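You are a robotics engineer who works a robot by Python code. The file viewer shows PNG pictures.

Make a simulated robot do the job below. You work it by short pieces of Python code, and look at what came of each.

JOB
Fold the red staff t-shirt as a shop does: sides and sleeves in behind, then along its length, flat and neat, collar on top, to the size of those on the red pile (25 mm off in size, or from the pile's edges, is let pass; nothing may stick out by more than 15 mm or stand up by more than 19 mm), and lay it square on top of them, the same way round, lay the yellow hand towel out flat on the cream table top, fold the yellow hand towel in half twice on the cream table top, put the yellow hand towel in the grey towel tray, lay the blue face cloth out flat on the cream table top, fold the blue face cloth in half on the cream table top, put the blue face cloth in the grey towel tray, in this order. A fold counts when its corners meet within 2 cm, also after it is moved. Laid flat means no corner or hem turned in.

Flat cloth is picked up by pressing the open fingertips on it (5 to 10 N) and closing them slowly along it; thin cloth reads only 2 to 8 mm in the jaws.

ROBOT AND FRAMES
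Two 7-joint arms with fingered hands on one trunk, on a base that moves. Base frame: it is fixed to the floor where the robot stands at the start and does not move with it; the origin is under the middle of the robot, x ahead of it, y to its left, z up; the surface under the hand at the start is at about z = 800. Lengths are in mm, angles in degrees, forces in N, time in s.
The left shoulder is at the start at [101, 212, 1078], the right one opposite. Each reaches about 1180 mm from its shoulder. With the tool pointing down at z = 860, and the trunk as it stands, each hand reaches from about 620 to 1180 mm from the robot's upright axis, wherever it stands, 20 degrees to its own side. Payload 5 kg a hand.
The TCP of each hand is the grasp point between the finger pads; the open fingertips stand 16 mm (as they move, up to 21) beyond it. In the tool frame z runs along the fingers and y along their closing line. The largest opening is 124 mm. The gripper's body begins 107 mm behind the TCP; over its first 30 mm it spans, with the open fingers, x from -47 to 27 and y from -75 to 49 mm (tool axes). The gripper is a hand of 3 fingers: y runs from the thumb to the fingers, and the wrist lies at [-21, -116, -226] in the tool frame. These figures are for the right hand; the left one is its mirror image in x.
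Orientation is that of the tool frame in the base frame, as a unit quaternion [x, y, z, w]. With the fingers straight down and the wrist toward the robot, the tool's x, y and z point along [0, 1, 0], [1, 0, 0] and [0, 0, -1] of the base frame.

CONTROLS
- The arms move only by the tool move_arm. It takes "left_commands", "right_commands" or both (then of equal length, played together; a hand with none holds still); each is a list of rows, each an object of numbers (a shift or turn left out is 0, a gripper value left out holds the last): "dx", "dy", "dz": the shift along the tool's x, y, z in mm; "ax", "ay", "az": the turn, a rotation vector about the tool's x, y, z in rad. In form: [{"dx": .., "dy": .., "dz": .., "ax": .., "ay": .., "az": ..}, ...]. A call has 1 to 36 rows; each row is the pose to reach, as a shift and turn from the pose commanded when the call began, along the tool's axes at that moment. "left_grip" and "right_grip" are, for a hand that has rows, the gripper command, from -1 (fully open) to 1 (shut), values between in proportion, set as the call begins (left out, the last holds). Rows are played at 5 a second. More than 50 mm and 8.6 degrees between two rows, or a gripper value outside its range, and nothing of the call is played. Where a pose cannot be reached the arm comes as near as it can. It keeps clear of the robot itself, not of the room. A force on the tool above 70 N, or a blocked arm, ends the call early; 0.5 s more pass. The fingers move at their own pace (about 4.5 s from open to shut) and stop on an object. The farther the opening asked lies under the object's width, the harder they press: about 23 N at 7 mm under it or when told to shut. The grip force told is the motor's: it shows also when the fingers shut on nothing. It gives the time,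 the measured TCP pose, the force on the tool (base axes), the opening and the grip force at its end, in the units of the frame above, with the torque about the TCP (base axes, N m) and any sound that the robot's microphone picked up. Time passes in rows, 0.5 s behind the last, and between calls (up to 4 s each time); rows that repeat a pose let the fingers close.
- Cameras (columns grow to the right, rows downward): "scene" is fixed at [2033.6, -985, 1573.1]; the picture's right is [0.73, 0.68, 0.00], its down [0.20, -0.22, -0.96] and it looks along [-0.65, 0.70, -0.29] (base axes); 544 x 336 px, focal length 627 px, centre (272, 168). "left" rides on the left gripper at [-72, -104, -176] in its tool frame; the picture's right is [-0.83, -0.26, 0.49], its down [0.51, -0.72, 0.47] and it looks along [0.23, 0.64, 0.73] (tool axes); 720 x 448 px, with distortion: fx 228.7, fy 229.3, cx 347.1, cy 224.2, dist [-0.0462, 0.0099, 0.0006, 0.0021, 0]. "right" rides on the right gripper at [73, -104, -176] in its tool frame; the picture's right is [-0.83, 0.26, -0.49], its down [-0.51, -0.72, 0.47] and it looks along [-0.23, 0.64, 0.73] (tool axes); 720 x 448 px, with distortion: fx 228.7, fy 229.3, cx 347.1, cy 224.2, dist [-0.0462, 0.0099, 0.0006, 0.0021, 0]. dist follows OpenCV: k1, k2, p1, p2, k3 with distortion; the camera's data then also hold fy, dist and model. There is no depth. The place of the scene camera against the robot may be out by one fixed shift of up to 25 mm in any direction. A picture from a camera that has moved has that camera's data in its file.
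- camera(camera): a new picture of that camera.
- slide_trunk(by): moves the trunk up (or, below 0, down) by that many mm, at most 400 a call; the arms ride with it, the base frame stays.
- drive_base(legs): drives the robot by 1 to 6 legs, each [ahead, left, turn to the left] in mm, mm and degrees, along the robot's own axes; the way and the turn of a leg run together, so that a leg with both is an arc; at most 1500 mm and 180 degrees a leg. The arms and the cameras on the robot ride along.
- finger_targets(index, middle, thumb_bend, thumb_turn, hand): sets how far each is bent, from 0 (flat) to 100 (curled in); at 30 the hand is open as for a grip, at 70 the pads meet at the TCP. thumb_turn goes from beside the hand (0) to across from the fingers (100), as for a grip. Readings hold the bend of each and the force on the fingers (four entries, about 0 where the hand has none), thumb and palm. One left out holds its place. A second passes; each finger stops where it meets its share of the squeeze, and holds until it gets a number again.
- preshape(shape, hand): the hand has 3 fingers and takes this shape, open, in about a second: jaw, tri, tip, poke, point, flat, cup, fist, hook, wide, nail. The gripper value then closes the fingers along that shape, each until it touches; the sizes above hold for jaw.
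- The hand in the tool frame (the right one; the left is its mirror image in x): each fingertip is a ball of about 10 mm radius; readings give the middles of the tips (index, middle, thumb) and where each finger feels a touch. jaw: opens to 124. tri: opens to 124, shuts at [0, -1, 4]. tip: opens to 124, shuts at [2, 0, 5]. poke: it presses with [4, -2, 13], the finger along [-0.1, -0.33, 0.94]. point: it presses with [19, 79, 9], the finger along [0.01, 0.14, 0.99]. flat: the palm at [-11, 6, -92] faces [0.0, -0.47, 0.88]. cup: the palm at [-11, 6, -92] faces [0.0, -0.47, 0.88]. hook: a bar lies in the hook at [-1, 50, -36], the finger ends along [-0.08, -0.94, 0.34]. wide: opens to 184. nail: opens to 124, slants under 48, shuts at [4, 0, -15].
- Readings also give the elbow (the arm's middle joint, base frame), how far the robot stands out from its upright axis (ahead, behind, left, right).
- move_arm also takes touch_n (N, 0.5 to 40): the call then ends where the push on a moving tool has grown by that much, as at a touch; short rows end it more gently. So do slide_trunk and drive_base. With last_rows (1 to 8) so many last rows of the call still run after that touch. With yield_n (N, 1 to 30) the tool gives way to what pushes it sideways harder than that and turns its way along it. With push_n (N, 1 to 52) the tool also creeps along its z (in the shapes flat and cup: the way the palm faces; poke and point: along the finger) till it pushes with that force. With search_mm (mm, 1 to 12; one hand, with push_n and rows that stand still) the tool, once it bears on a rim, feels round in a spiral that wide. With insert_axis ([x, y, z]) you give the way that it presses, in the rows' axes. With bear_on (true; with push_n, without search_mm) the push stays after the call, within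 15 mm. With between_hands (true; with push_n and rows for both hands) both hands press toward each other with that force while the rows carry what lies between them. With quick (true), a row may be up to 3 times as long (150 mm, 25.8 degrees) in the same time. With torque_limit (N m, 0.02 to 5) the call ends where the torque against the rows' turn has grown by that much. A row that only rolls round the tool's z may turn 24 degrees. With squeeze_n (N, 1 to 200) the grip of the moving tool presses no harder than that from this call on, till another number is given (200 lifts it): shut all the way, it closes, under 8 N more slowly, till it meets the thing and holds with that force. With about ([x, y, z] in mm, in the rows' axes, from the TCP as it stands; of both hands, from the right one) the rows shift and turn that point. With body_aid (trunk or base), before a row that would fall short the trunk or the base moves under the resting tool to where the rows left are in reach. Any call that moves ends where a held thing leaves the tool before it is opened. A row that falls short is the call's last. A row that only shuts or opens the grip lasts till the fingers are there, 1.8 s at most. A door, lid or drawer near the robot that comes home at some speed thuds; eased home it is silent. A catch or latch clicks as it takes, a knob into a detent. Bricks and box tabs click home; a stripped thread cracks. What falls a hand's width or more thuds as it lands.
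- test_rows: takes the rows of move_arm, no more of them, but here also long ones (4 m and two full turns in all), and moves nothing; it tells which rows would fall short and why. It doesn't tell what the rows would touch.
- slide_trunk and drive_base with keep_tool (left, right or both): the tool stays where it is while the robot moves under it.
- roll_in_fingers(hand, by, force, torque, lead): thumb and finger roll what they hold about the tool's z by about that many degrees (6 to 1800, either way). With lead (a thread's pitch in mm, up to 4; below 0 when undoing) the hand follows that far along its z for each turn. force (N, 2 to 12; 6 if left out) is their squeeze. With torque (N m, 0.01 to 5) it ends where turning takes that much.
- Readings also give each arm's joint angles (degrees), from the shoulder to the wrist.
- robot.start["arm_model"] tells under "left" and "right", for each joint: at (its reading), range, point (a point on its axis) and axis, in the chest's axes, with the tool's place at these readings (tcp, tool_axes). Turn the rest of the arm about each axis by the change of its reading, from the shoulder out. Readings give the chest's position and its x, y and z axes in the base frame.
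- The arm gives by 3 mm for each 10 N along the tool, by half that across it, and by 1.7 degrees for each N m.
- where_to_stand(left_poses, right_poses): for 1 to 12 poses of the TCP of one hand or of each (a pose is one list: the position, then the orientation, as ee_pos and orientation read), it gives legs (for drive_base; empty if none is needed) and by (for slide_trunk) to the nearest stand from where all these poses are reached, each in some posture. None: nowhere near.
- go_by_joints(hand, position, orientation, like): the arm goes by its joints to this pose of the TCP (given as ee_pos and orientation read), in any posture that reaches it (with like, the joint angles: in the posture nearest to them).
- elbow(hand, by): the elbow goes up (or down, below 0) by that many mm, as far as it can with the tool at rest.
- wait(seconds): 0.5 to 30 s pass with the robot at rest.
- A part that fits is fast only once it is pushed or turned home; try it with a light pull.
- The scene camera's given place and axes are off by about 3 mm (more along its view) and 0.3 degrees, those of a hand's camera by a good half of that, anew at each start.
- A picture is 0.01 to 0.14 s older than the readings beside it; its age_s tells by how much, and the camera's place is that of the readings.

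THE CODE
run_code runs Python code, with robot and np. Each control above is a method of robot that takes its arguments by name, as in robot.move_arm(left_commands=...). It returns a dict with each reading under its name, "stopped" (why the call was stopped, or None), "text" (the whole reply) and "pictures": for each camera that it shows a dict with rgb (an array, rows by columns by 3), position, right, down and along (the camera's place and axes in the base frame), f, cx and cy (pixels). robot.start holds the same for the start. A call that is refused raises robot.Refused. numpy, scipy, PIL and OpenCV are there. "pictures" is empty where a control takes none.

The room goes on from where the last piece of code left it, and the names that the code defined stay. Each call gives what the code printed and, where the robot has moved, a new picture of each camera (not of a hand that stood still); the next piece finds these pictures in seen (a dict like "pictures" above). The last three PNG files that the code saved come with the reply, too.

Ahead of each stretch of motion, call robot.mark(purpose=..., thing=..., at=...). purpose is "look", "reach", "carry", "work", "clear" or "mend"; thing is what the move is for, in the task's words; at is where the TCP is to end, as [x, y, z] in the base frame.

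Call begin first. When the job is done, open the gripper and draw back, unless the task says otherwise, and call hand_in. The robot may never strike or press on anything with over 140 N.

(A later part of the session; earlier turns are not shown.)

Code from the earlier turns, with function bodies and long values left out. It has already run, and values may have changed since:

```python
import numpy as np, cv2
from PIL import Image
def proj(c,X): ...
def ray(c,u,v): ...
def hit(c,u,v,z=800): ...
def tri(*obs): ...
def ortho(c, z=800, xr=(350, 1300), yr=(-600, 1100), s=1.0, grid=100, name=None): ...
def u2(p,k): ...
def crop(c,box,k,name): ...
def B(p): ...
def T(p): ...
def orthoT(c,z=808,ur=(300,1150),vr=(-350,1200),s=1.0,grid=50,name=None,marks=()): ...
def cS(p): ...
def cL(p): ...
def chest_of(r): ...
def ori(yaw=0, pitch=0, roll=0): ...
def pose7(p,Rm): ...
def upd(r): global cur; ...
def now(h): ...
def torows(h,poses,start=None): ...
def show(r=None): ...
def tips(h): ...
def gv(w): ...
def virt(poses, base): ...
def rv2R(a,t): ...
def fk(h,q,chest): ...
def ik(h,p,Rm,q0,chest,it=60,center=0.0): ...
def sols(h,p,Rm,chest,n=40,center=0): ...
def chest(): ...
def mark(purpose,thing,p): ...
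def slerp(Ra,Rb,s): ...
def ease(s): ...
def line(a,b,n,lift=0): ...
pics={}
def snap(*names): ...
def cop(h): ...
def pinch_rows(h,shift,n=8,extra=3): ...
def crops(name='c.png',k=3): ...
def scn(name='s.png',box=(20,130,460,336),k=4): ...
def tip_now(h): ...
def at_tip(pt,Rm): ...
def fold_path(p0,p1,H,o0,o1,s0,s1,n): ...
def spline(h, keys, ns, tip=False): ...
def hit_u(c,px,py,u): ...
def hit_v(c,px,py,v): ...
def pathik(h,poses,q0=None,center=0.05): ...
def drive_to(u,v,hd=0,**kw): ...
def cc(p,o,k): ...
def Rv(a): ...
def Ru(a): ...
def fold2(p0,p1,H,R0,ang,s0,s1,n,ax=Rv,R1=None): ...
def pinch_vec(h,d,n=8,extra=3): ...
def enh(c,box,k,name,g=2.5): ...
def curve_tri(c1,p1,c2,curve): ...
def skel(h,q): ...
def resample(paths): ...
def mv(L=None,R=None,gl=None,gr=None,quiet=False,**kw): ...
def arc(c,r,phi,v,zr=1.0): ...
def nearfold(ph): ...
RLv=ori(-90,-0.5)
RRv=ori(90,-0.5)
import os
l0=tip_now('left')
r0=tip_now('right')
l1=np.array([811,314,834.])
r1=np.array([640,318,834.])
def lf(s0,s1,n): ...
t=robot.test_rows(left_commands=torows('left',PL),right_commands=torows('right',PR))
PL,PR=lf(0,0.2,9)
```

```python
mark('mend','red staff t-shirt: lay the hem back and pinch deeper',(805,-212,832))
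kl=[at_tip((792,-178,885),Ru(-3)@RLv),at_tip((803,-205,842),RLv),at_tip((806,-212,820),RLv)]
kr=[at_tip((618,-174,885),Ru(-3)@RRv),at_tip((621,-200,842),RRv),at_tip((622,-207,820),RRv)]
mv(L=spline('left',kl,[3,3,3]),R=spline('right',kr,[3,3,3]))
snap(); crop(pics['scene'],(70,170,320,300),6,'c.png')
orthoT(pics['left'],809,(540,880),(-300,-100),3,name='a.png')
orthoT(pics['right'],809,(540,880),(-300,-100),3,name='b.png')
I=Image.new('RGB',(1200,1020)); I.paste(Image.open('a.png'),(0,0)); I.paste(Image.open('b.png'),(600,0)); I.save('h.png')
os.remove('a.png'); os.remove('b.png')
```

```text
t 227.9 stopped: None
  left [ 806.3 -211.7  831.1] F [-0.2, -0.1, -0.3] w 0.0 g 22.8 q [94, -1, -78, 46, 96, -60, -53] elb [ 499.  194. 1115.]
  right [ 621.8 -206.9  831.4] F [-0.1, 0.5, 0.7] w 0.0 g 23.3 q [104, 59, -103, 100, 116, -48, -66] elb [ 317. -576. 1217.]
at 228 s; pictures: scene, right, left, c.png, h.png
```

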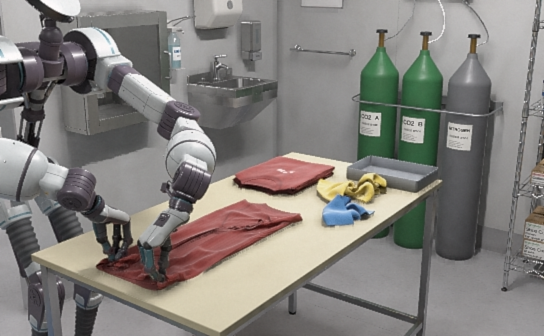

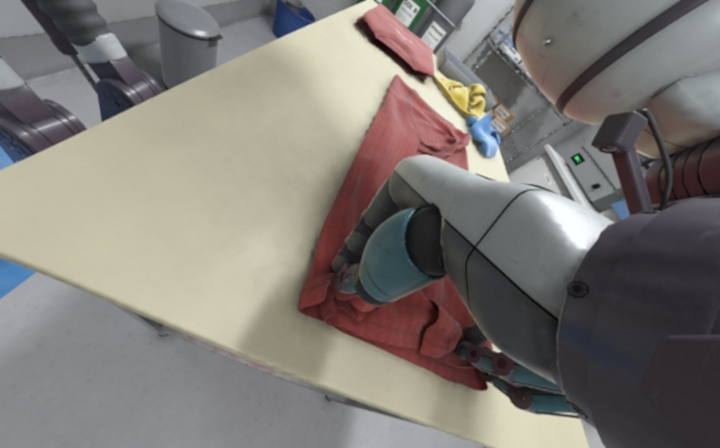

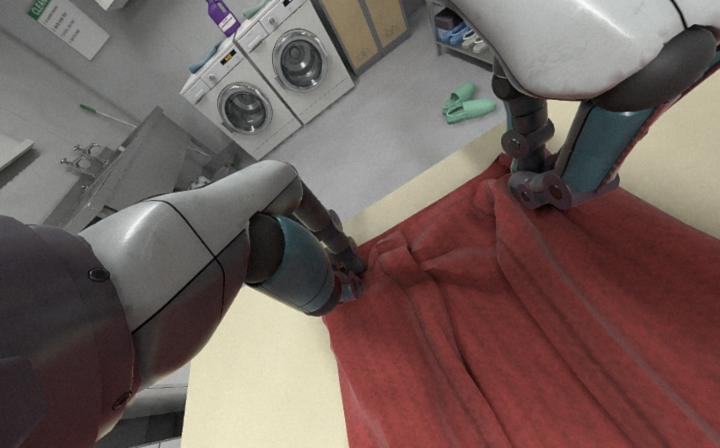

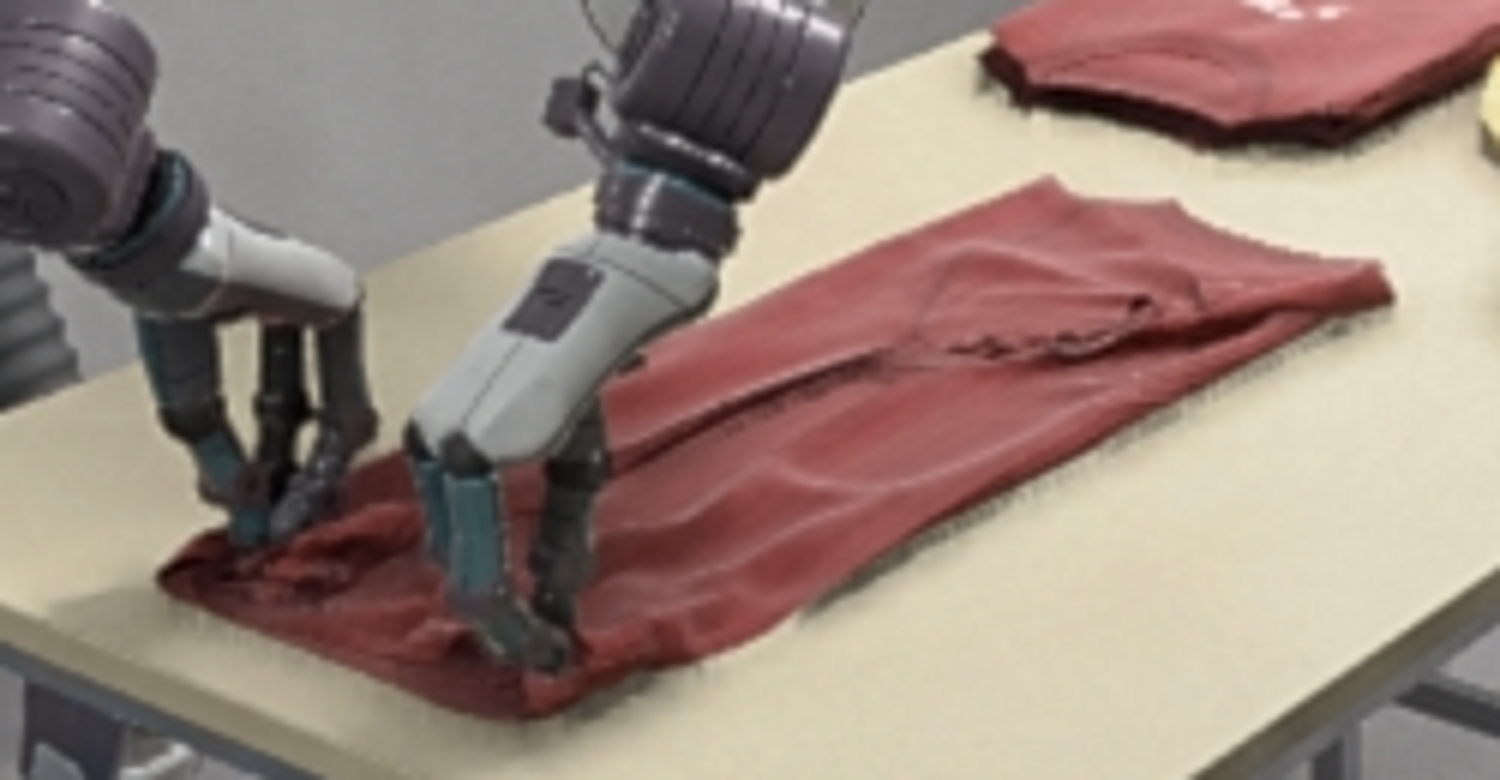

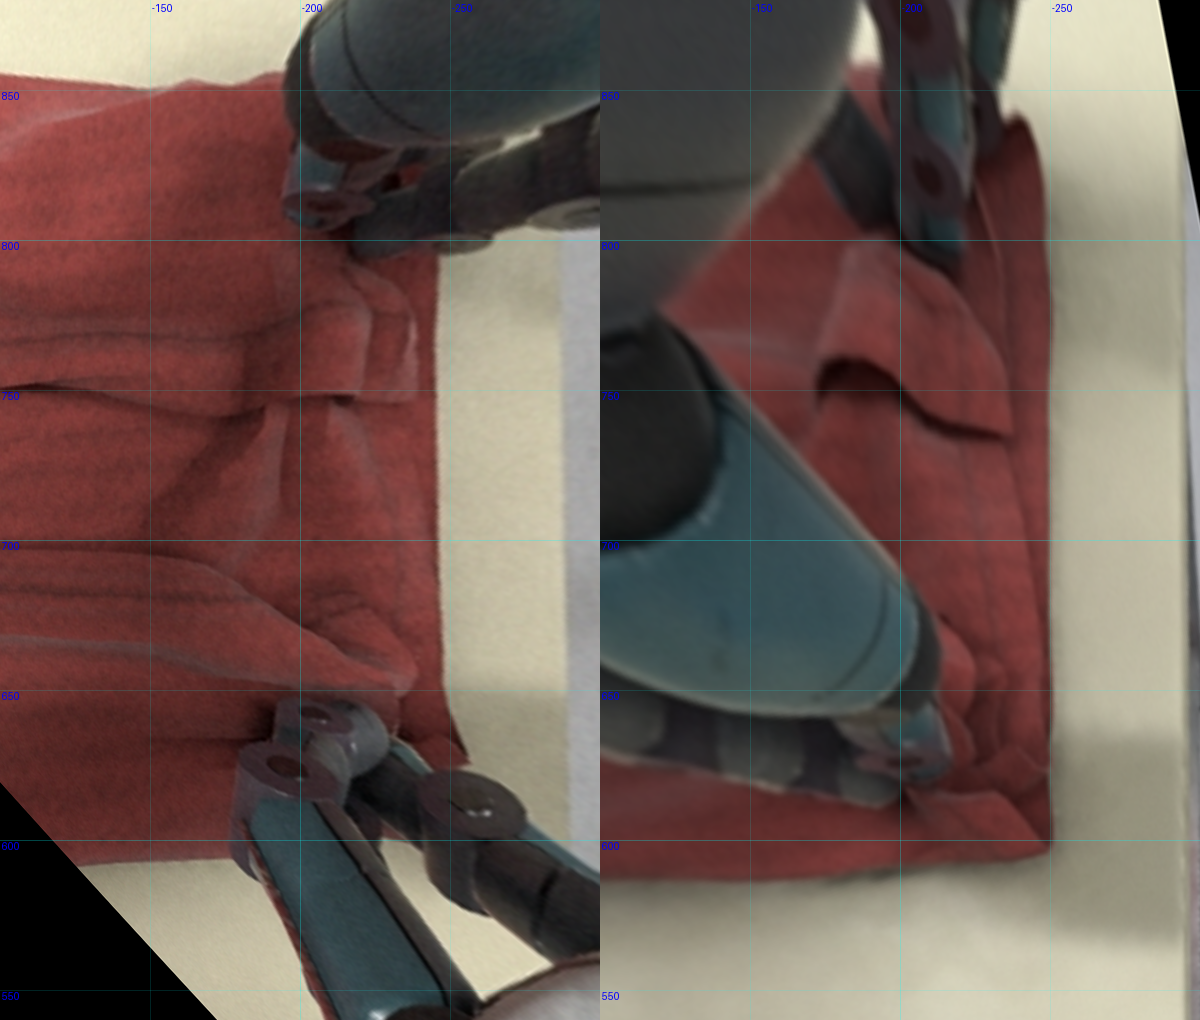

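```python
kl=[((806,-214,826),RLv),((805,-216,828),RLv),((803,-208,856),RLv)]
kr=[((622,-209,826),RRv),((623,-211,828),RRv),((627,-206,856),RRv)]
mv(L=spline('left',kl,[2,4,4]),R=spline('right',kr,[2,4,4]),gl=gv(50),gr=gv(50))
snap(); crop(pics['scene'],(70,170,320,300),6,'c.png')
def two(ur,vr,s,z=809,name='h.png',marks=True):
    m=list(tips('left'))+list(tips('right')) if marks else ()
    a=orthoT(pics['left'],z,ur,vr,s,marks=m); b=orthoT(pics['right'],z,ur,vr,s,marks=m)
    I=Image.new('RGB',(a.width*2,a.height)); I.paste(a,(0,0)); I.paste(b,(a.width,0)); I.save(name)
two((540,880),(-300,-100),3)
```

```text
t 234.6 stopped: None
  left [ 802.9 -208.6  856.7] F [-0.3, -0.1, -0.3] w 49.8 g 0.1 q [96, 1, -79, 49, 97, -60, -51] elb [ 504.  208. 1129.]
  right [ 627.1 -205.8  855.7] F [0.2, 0.4, 0.4] w 50.5 g 0.1 q [105, 59, -102, 100, 116, -51, -64] elb [ 317. -577. 1224.]
at 235 s; pictures: scene, right, left, c.png, h.png
```

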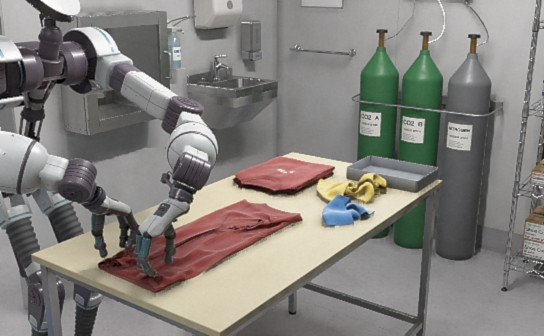

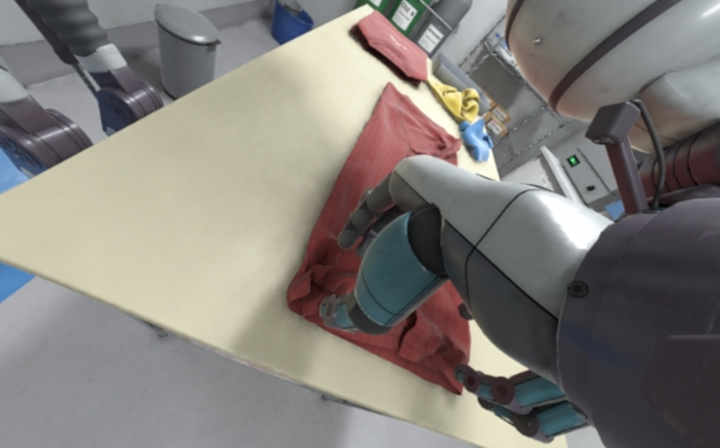

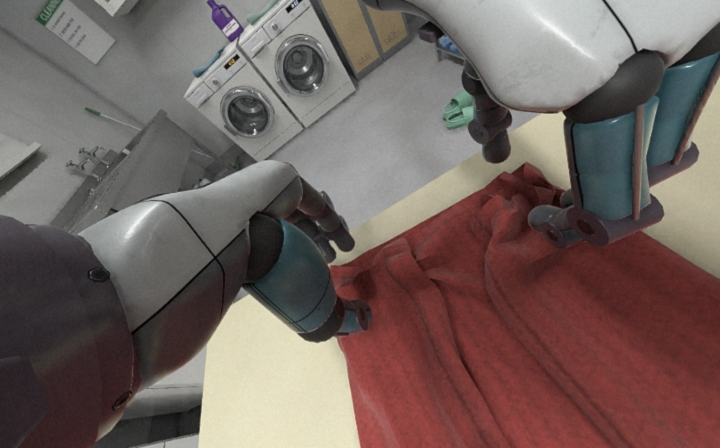

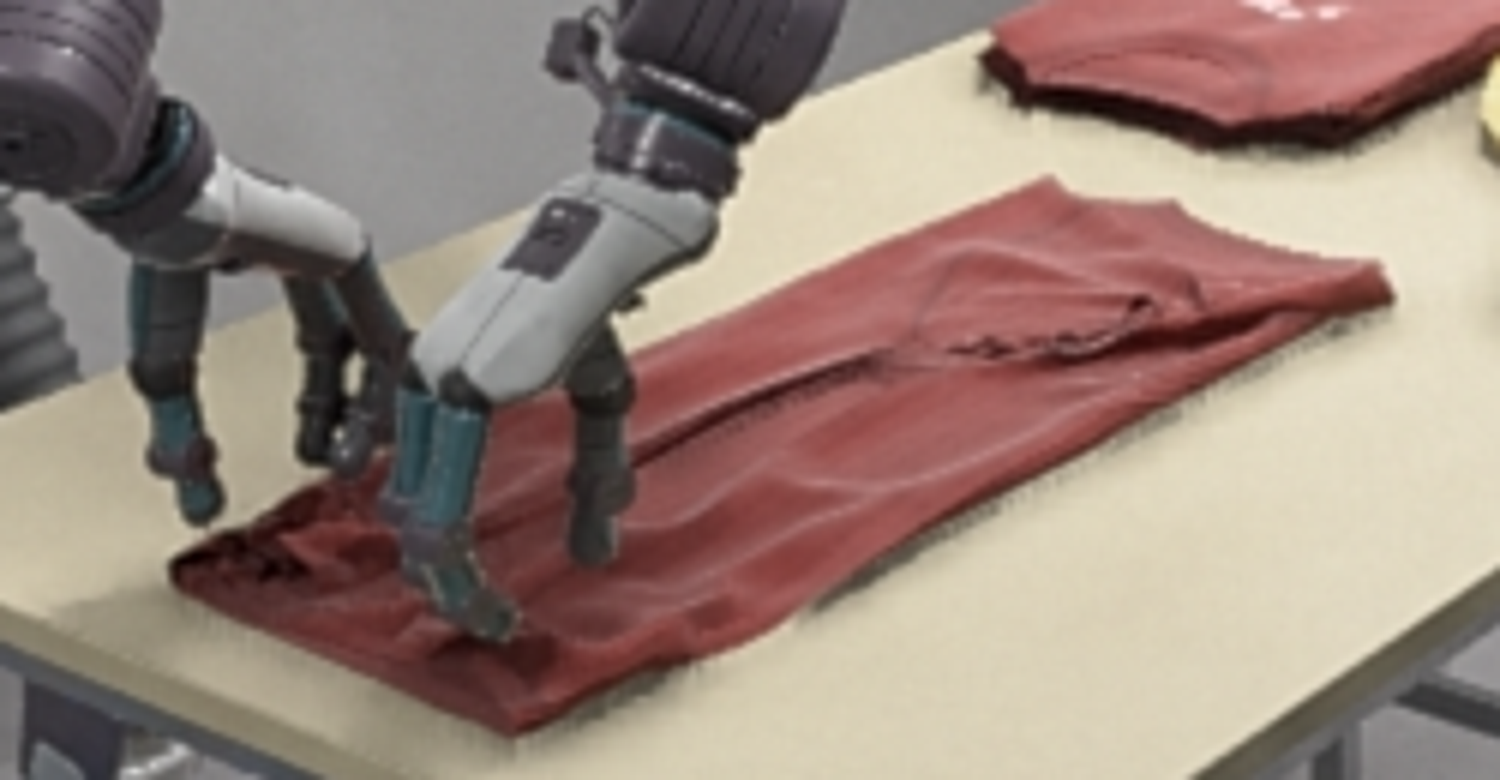

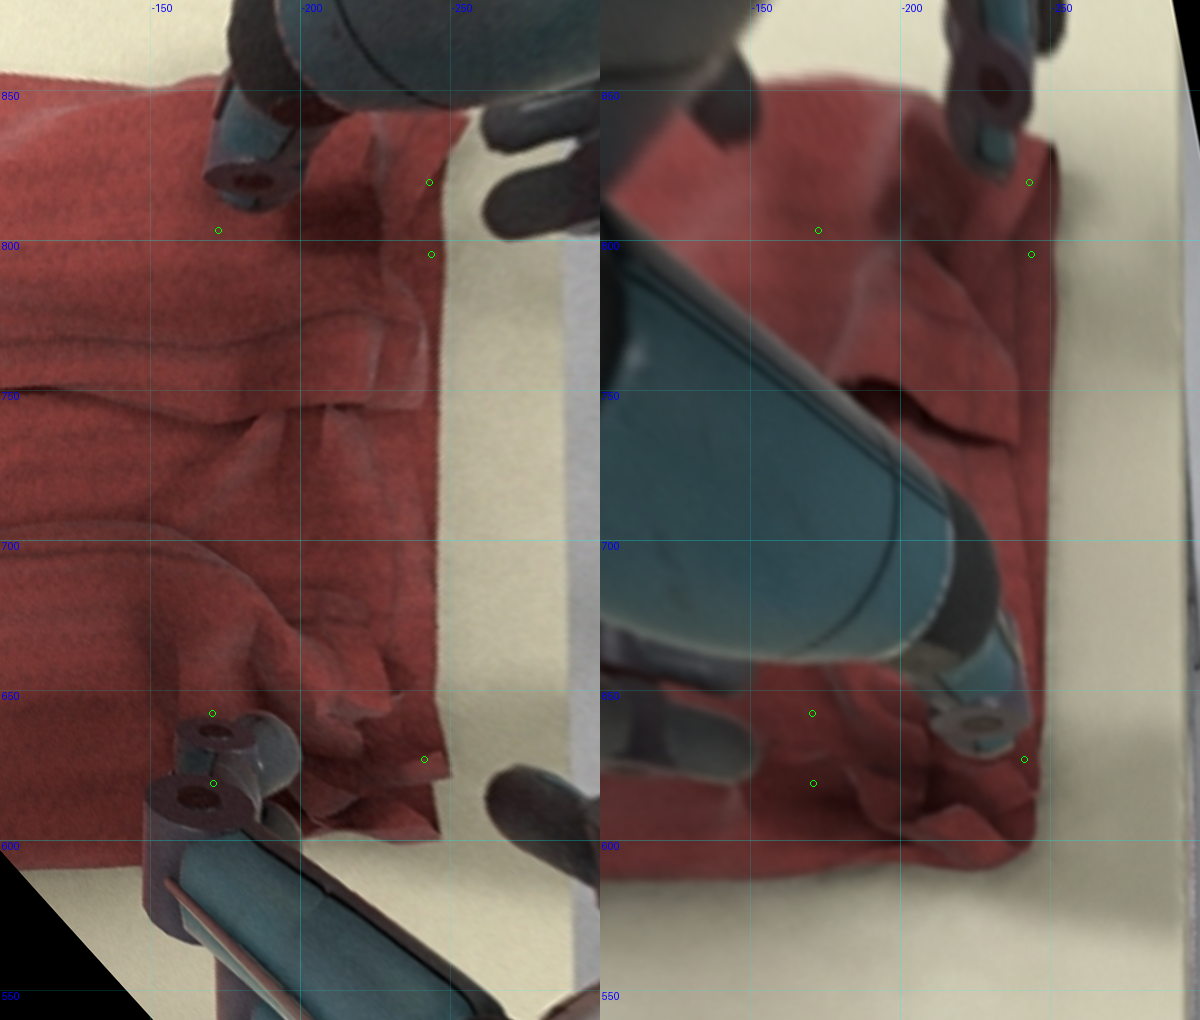

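```python
show()
crop(pics['left'],(450,140,610,290),7,'a.png')
crop(pics['right'],(270,220,400,350),8,'b.png')
crop(pics['scene'],(90,240,180,300),12,'c.png')
```

```text
t 234.6 stopped: None
  left [ 802.9 -208.6  856.7] F [-0.3, -0.1, -0.3] w 49.8 g 0.1 q [96, 1, -79, 49, 97, -60, -51] elb [ 504.  208. 1129.]
  right [ 627.1 -205.8  855.7] F [0.2, 0.4, 0.4] w 50.5 g 0.1 q [105, 59, -102, 100, 116, -51, -64] elb [ 317. -577. 1224.]
at 235 s; pictures: a.png, b.png, c.png
```

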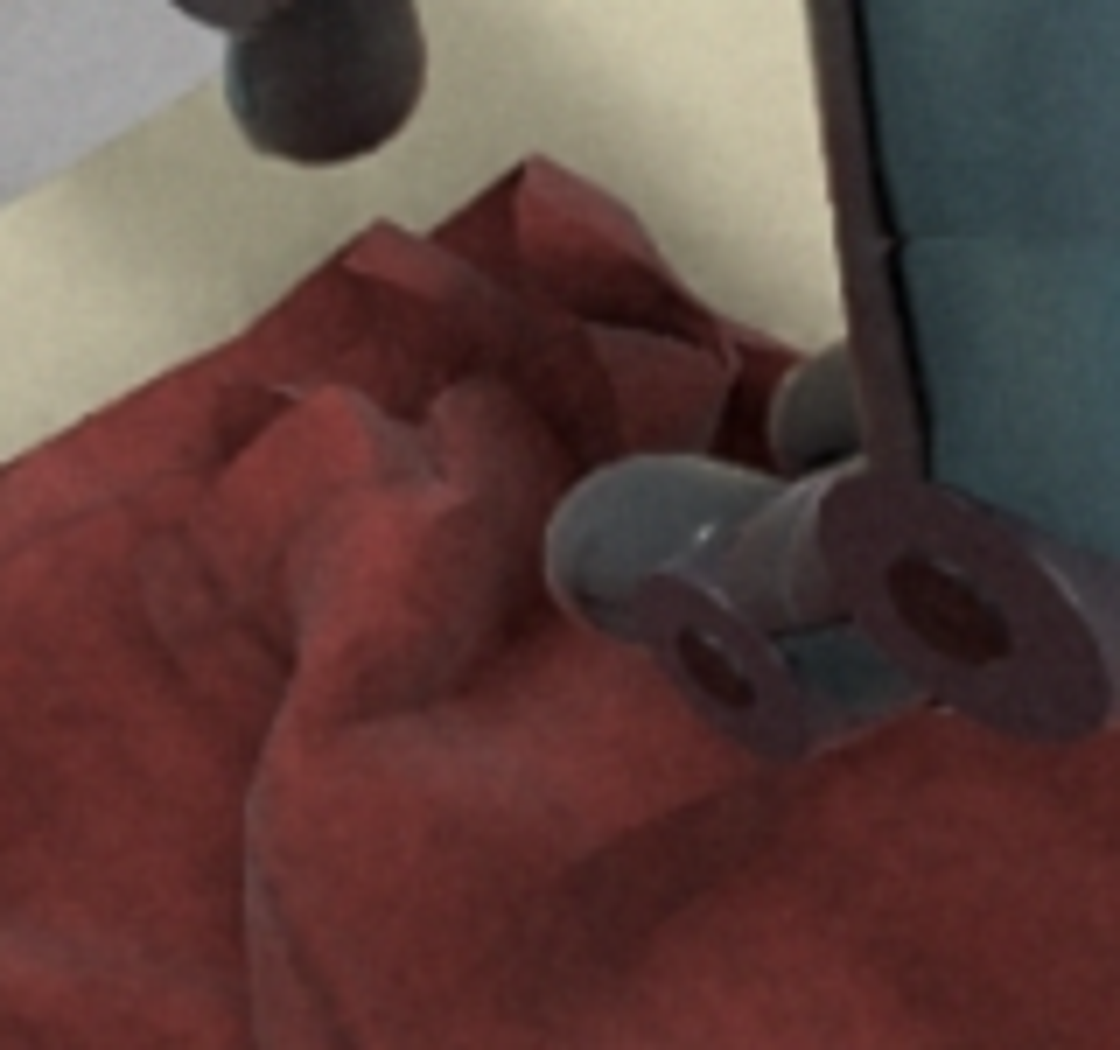

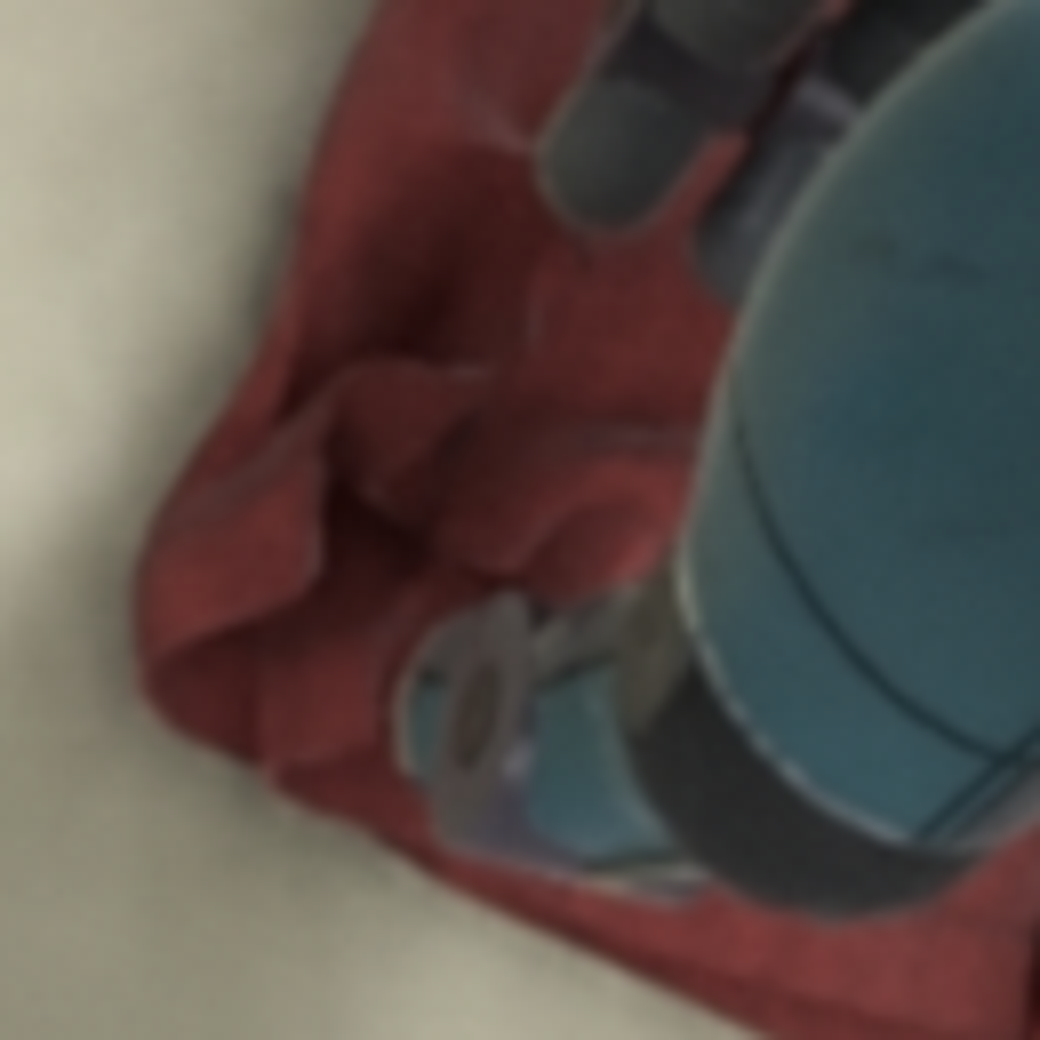

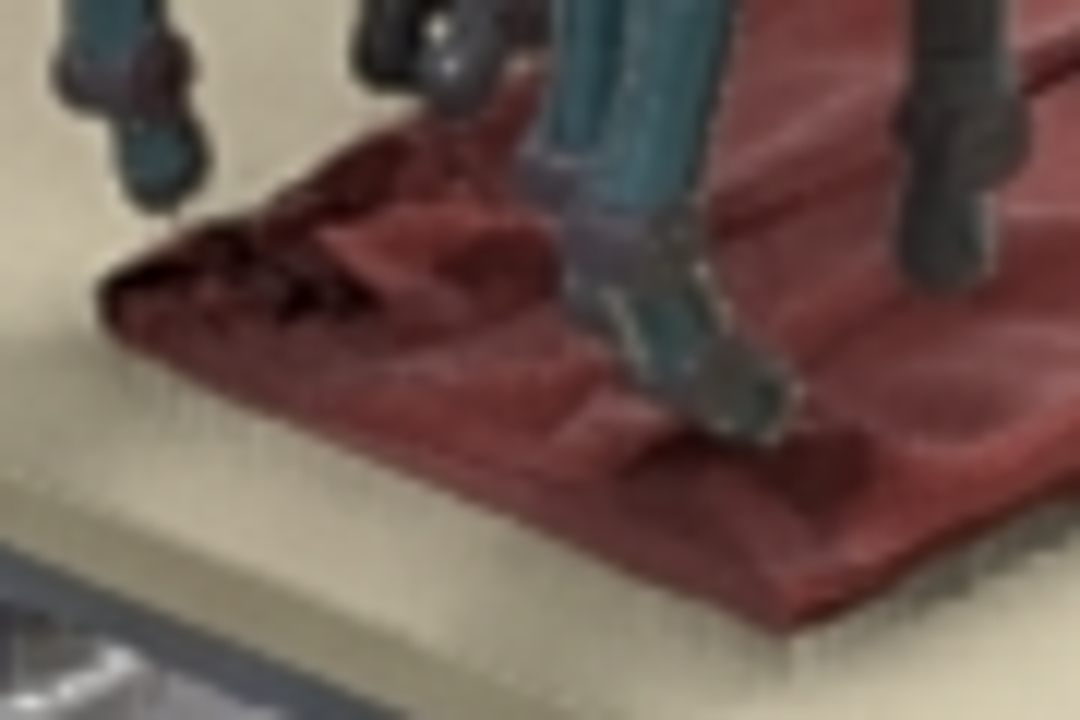

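```python
mark('work','red staff t-shirt: smooth the hem corners',(797,-275,829))
kl=[((801,-172,850),RLv),((800,-176,830),RLv),((797,-280,829),RLv),((799,-275,856),RLv),((802,-212,860),RLv)]
kr=[((622,-172,850),RRv),((622,-176,829),RRv),((644,-280,828),RRv),((642,-275,856),RRv),((630,-210,860),RRv)]
mv(L=spline('left',kl,[2,2,7,2,4]),R=spline('right',kr,[2,2,7,2,4]))
snap(); crop(pics['scene'],(70,170,320,300),6,'c.png')
two((540,880),(-300,-100),3)
crop(pics['left'],(310,130,610,380),4,'a.png')
```

```text
t 238.4 stopped: None
  left [ 801.3 -211.9  859.7] F [-0.2, 0.1, -0.2] w 49.8 g 0.2 q [97, 1, -83, 50, 100, -58, -50] elb [ 508.  210. 1140.]
  right [ 630.1 -210.2  860. ] F [-0.1, 0.7, 0.6] w 50.0 g 0.1 q [105, 59, -101, 100, 117, -52, -65] elb [ 317. -577. 1225.]
at 238 s; pictures: scene, right, left, c.png, h.png, a.png
```

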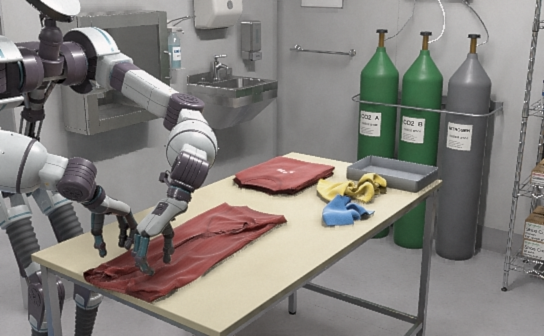

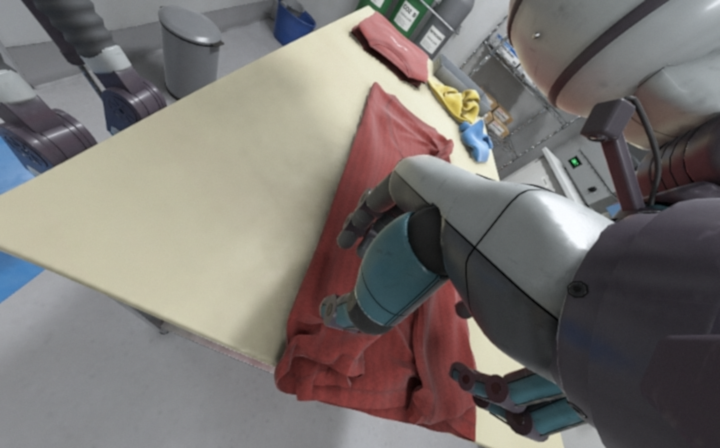

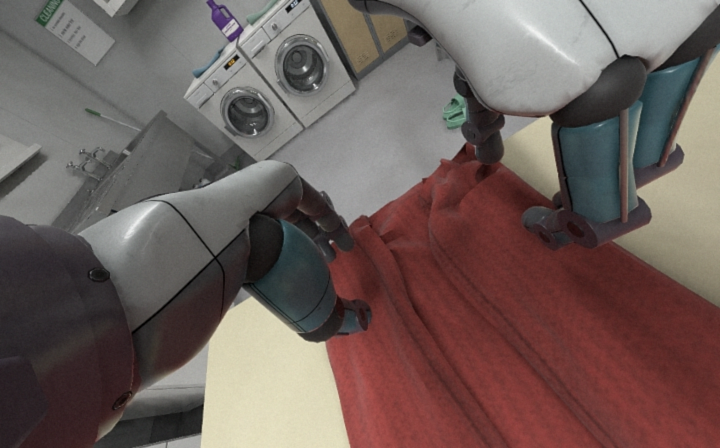

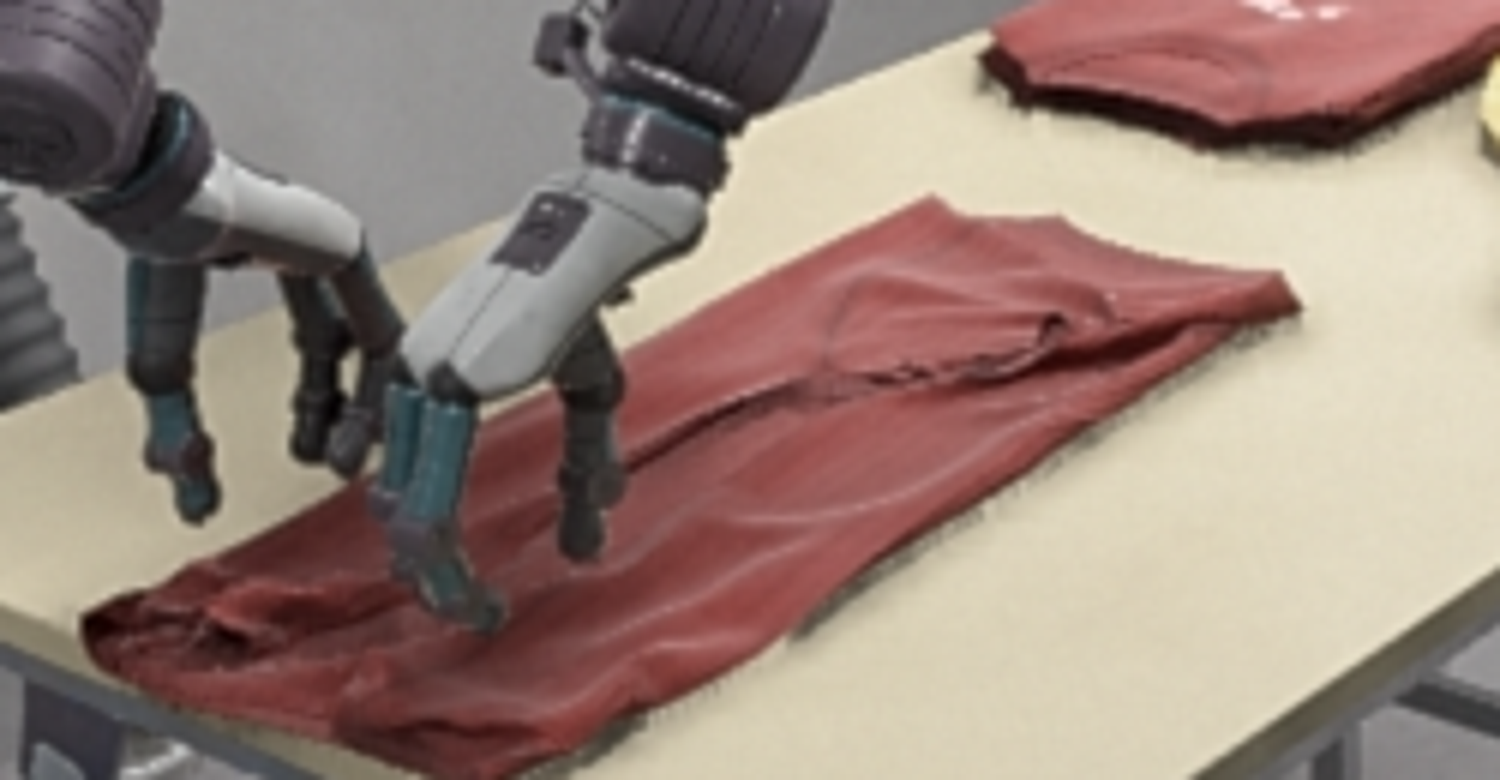

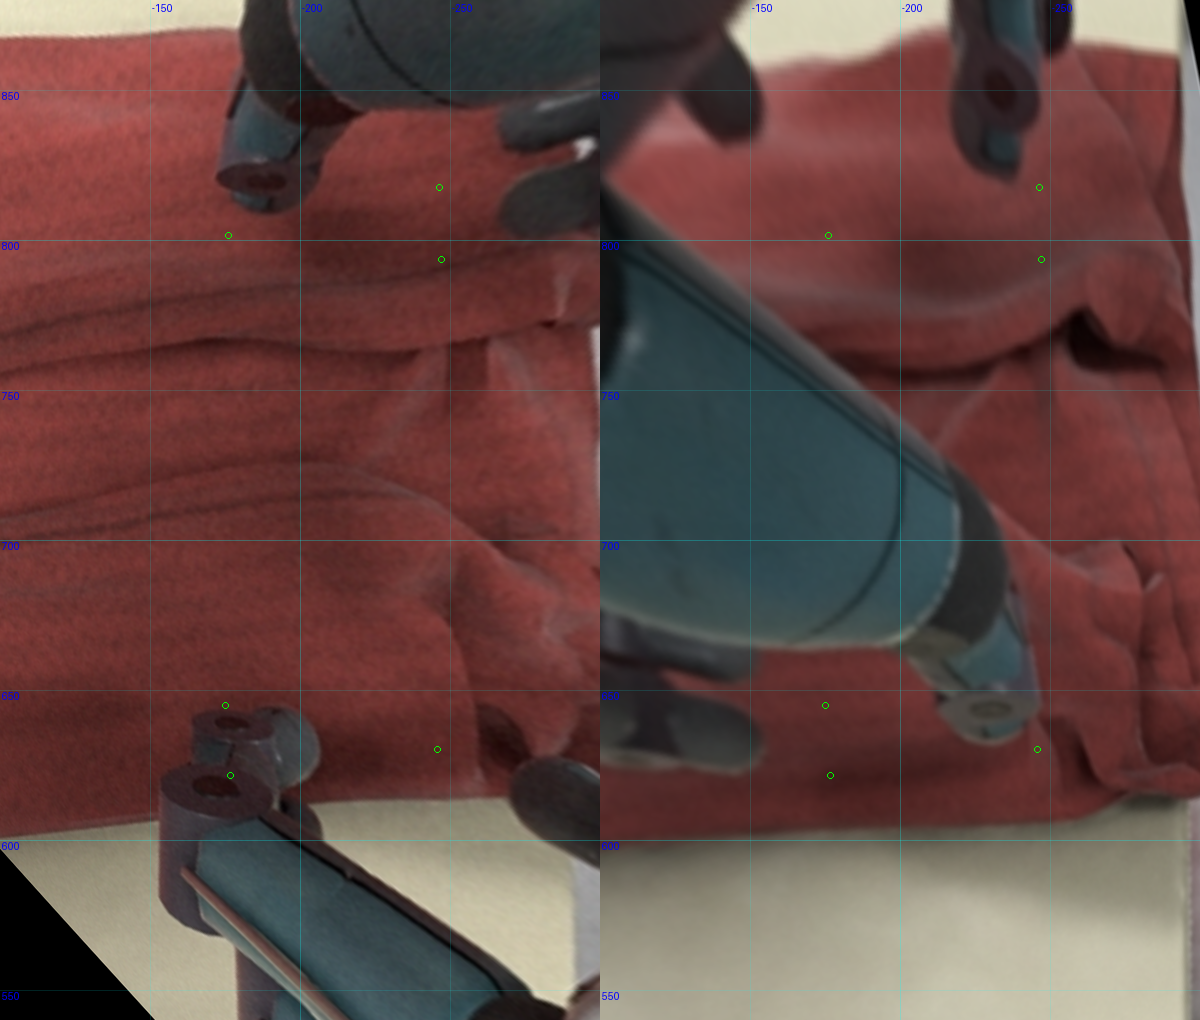

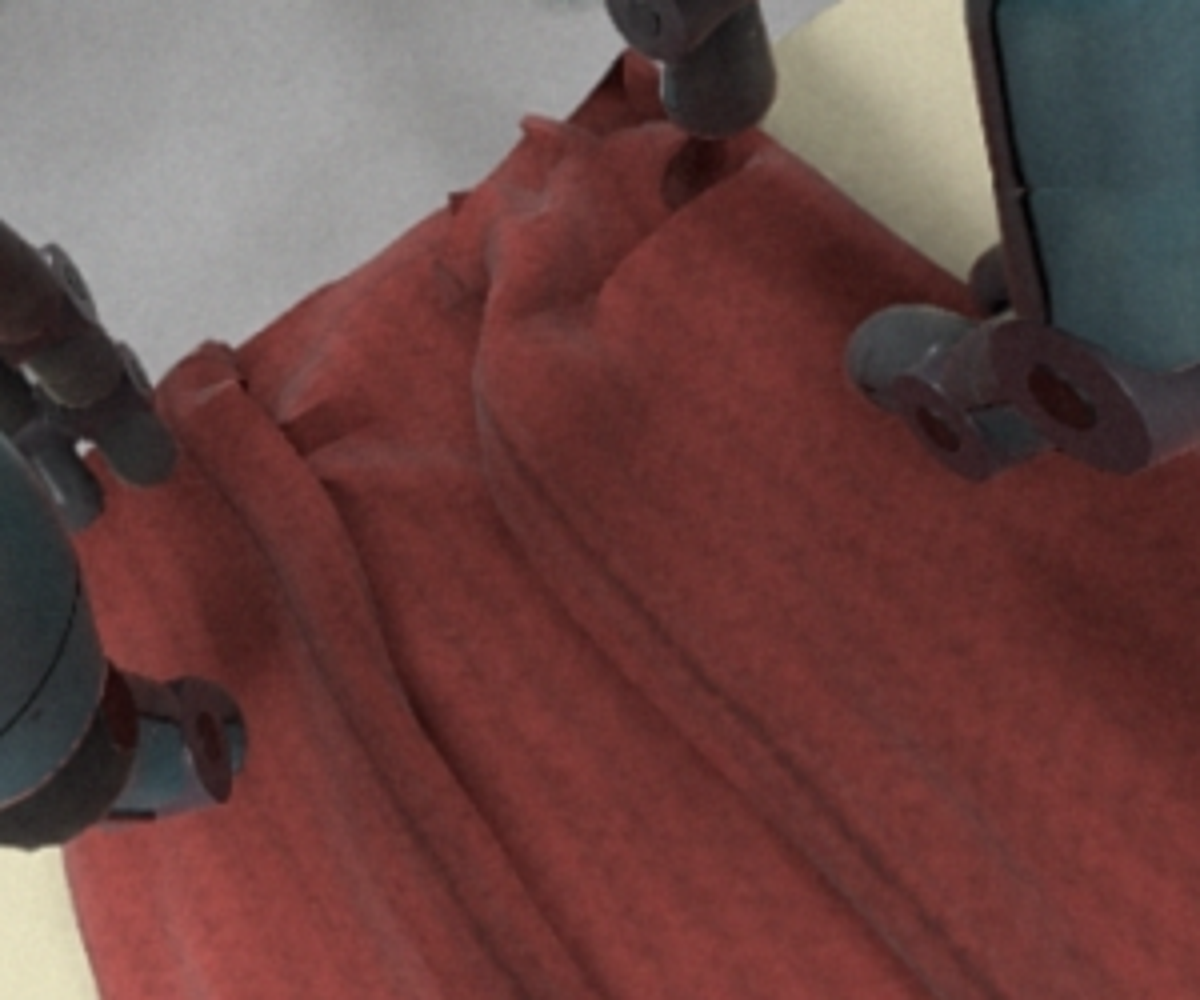

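```python
mark('work','red staff t-shirt: hold down and smooth the hem corners',(732,-10,822))
Ra=ori(-35,-0.5); Rs=ori(90,-15)
PL=spline('left',[((765,-90,875),ori(-60)),((732,-10,850),Ra),((732,-10,828),Ra)],[5,4,2])
PR=spline('right',[((650,-228,850),Rs),((650,-228,836),Rs)],[8,3])
mv(L=PL,R=PR,gl=gv(80),gr=gv(20),quiet=True)
mv(L=pinch_vec('left',(0,0,0),3,2),push_n=10,bear_on=True)
p,_=now('right')
mv(R=[(p+[0,0,-3],Rs),(p+[0,0,-6],Rs),(p+[0,0,-6],Rs),(p+[0,0,-6],Rs)]+[(p+np.array([18*k,-84*k,-6]),Rs) for k in np.linspace(0,1,10)[1:]],push_n=2.5)
print(tips('right'))
mv(R=spline('right',[((690,-305,862),Rs),((798,-228,852),Rs)],[3,6]))
snap(); crop(pics['scene'],(70,170,320,320),6,'c.png')
two((540,900),(-340,-100),2.6)
```

```text
t 242.4 stopped: None
  left [732.8 -10.  820.7] F [-1.0, 1.5, 9.9] w 79.6 g 0.0 q [95, 32, -92, 97, 47, -50, 43] elb [ 452.  458. 1134.]
  right [ 649.2 -228.2  836.1] F [0.1, 0.5, 0.7] w 18.8 g 0.1 q [110, 54, -108, 98, 104, -55, -54] elb [ 356. -549. 1242.]
t 245.5 stopped: None
  left [733.  -11.2 820.6] F [1.8, -1.9, 9.7] w 60.4 g 0.3 q [95, 32, -92, 97, 47, -50, 43] elb [ 451.  459. 1133.]
  right [ 667.4 -311.3  831.2] F [-0.2, 1.8, 0.4] w 19.2 g 0.1 q [107, 58, -104, 91, 107, -59, -65] elb [ 328. -570. 1232.]
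[[ 659.73971501 -293.27469432  821.16405459]
 [ 682.73702076 -292.46729246  819.55097348]
 [ 667.93179916 -332.33655215  833.04643736]]
t 247.8 stopped: None
  left [733.2 -11.2 820.5] F [1.4, -1.0, 9.8] w 60.2 g 0.1 q [95, 32, -92, 97, 47, -50, 43] elb [ 452.  459. 1132.]
  right [ 798.2 -228.3  852.1] F [-0.1, 0.4, 0.6] w 19.8 g 0.0 q [108, 40, -102, 70, 112, -64, -68] elb [ 434. -462. 1224.]
at 248 s; pictures: scene, right, left, c.png, h.png
```

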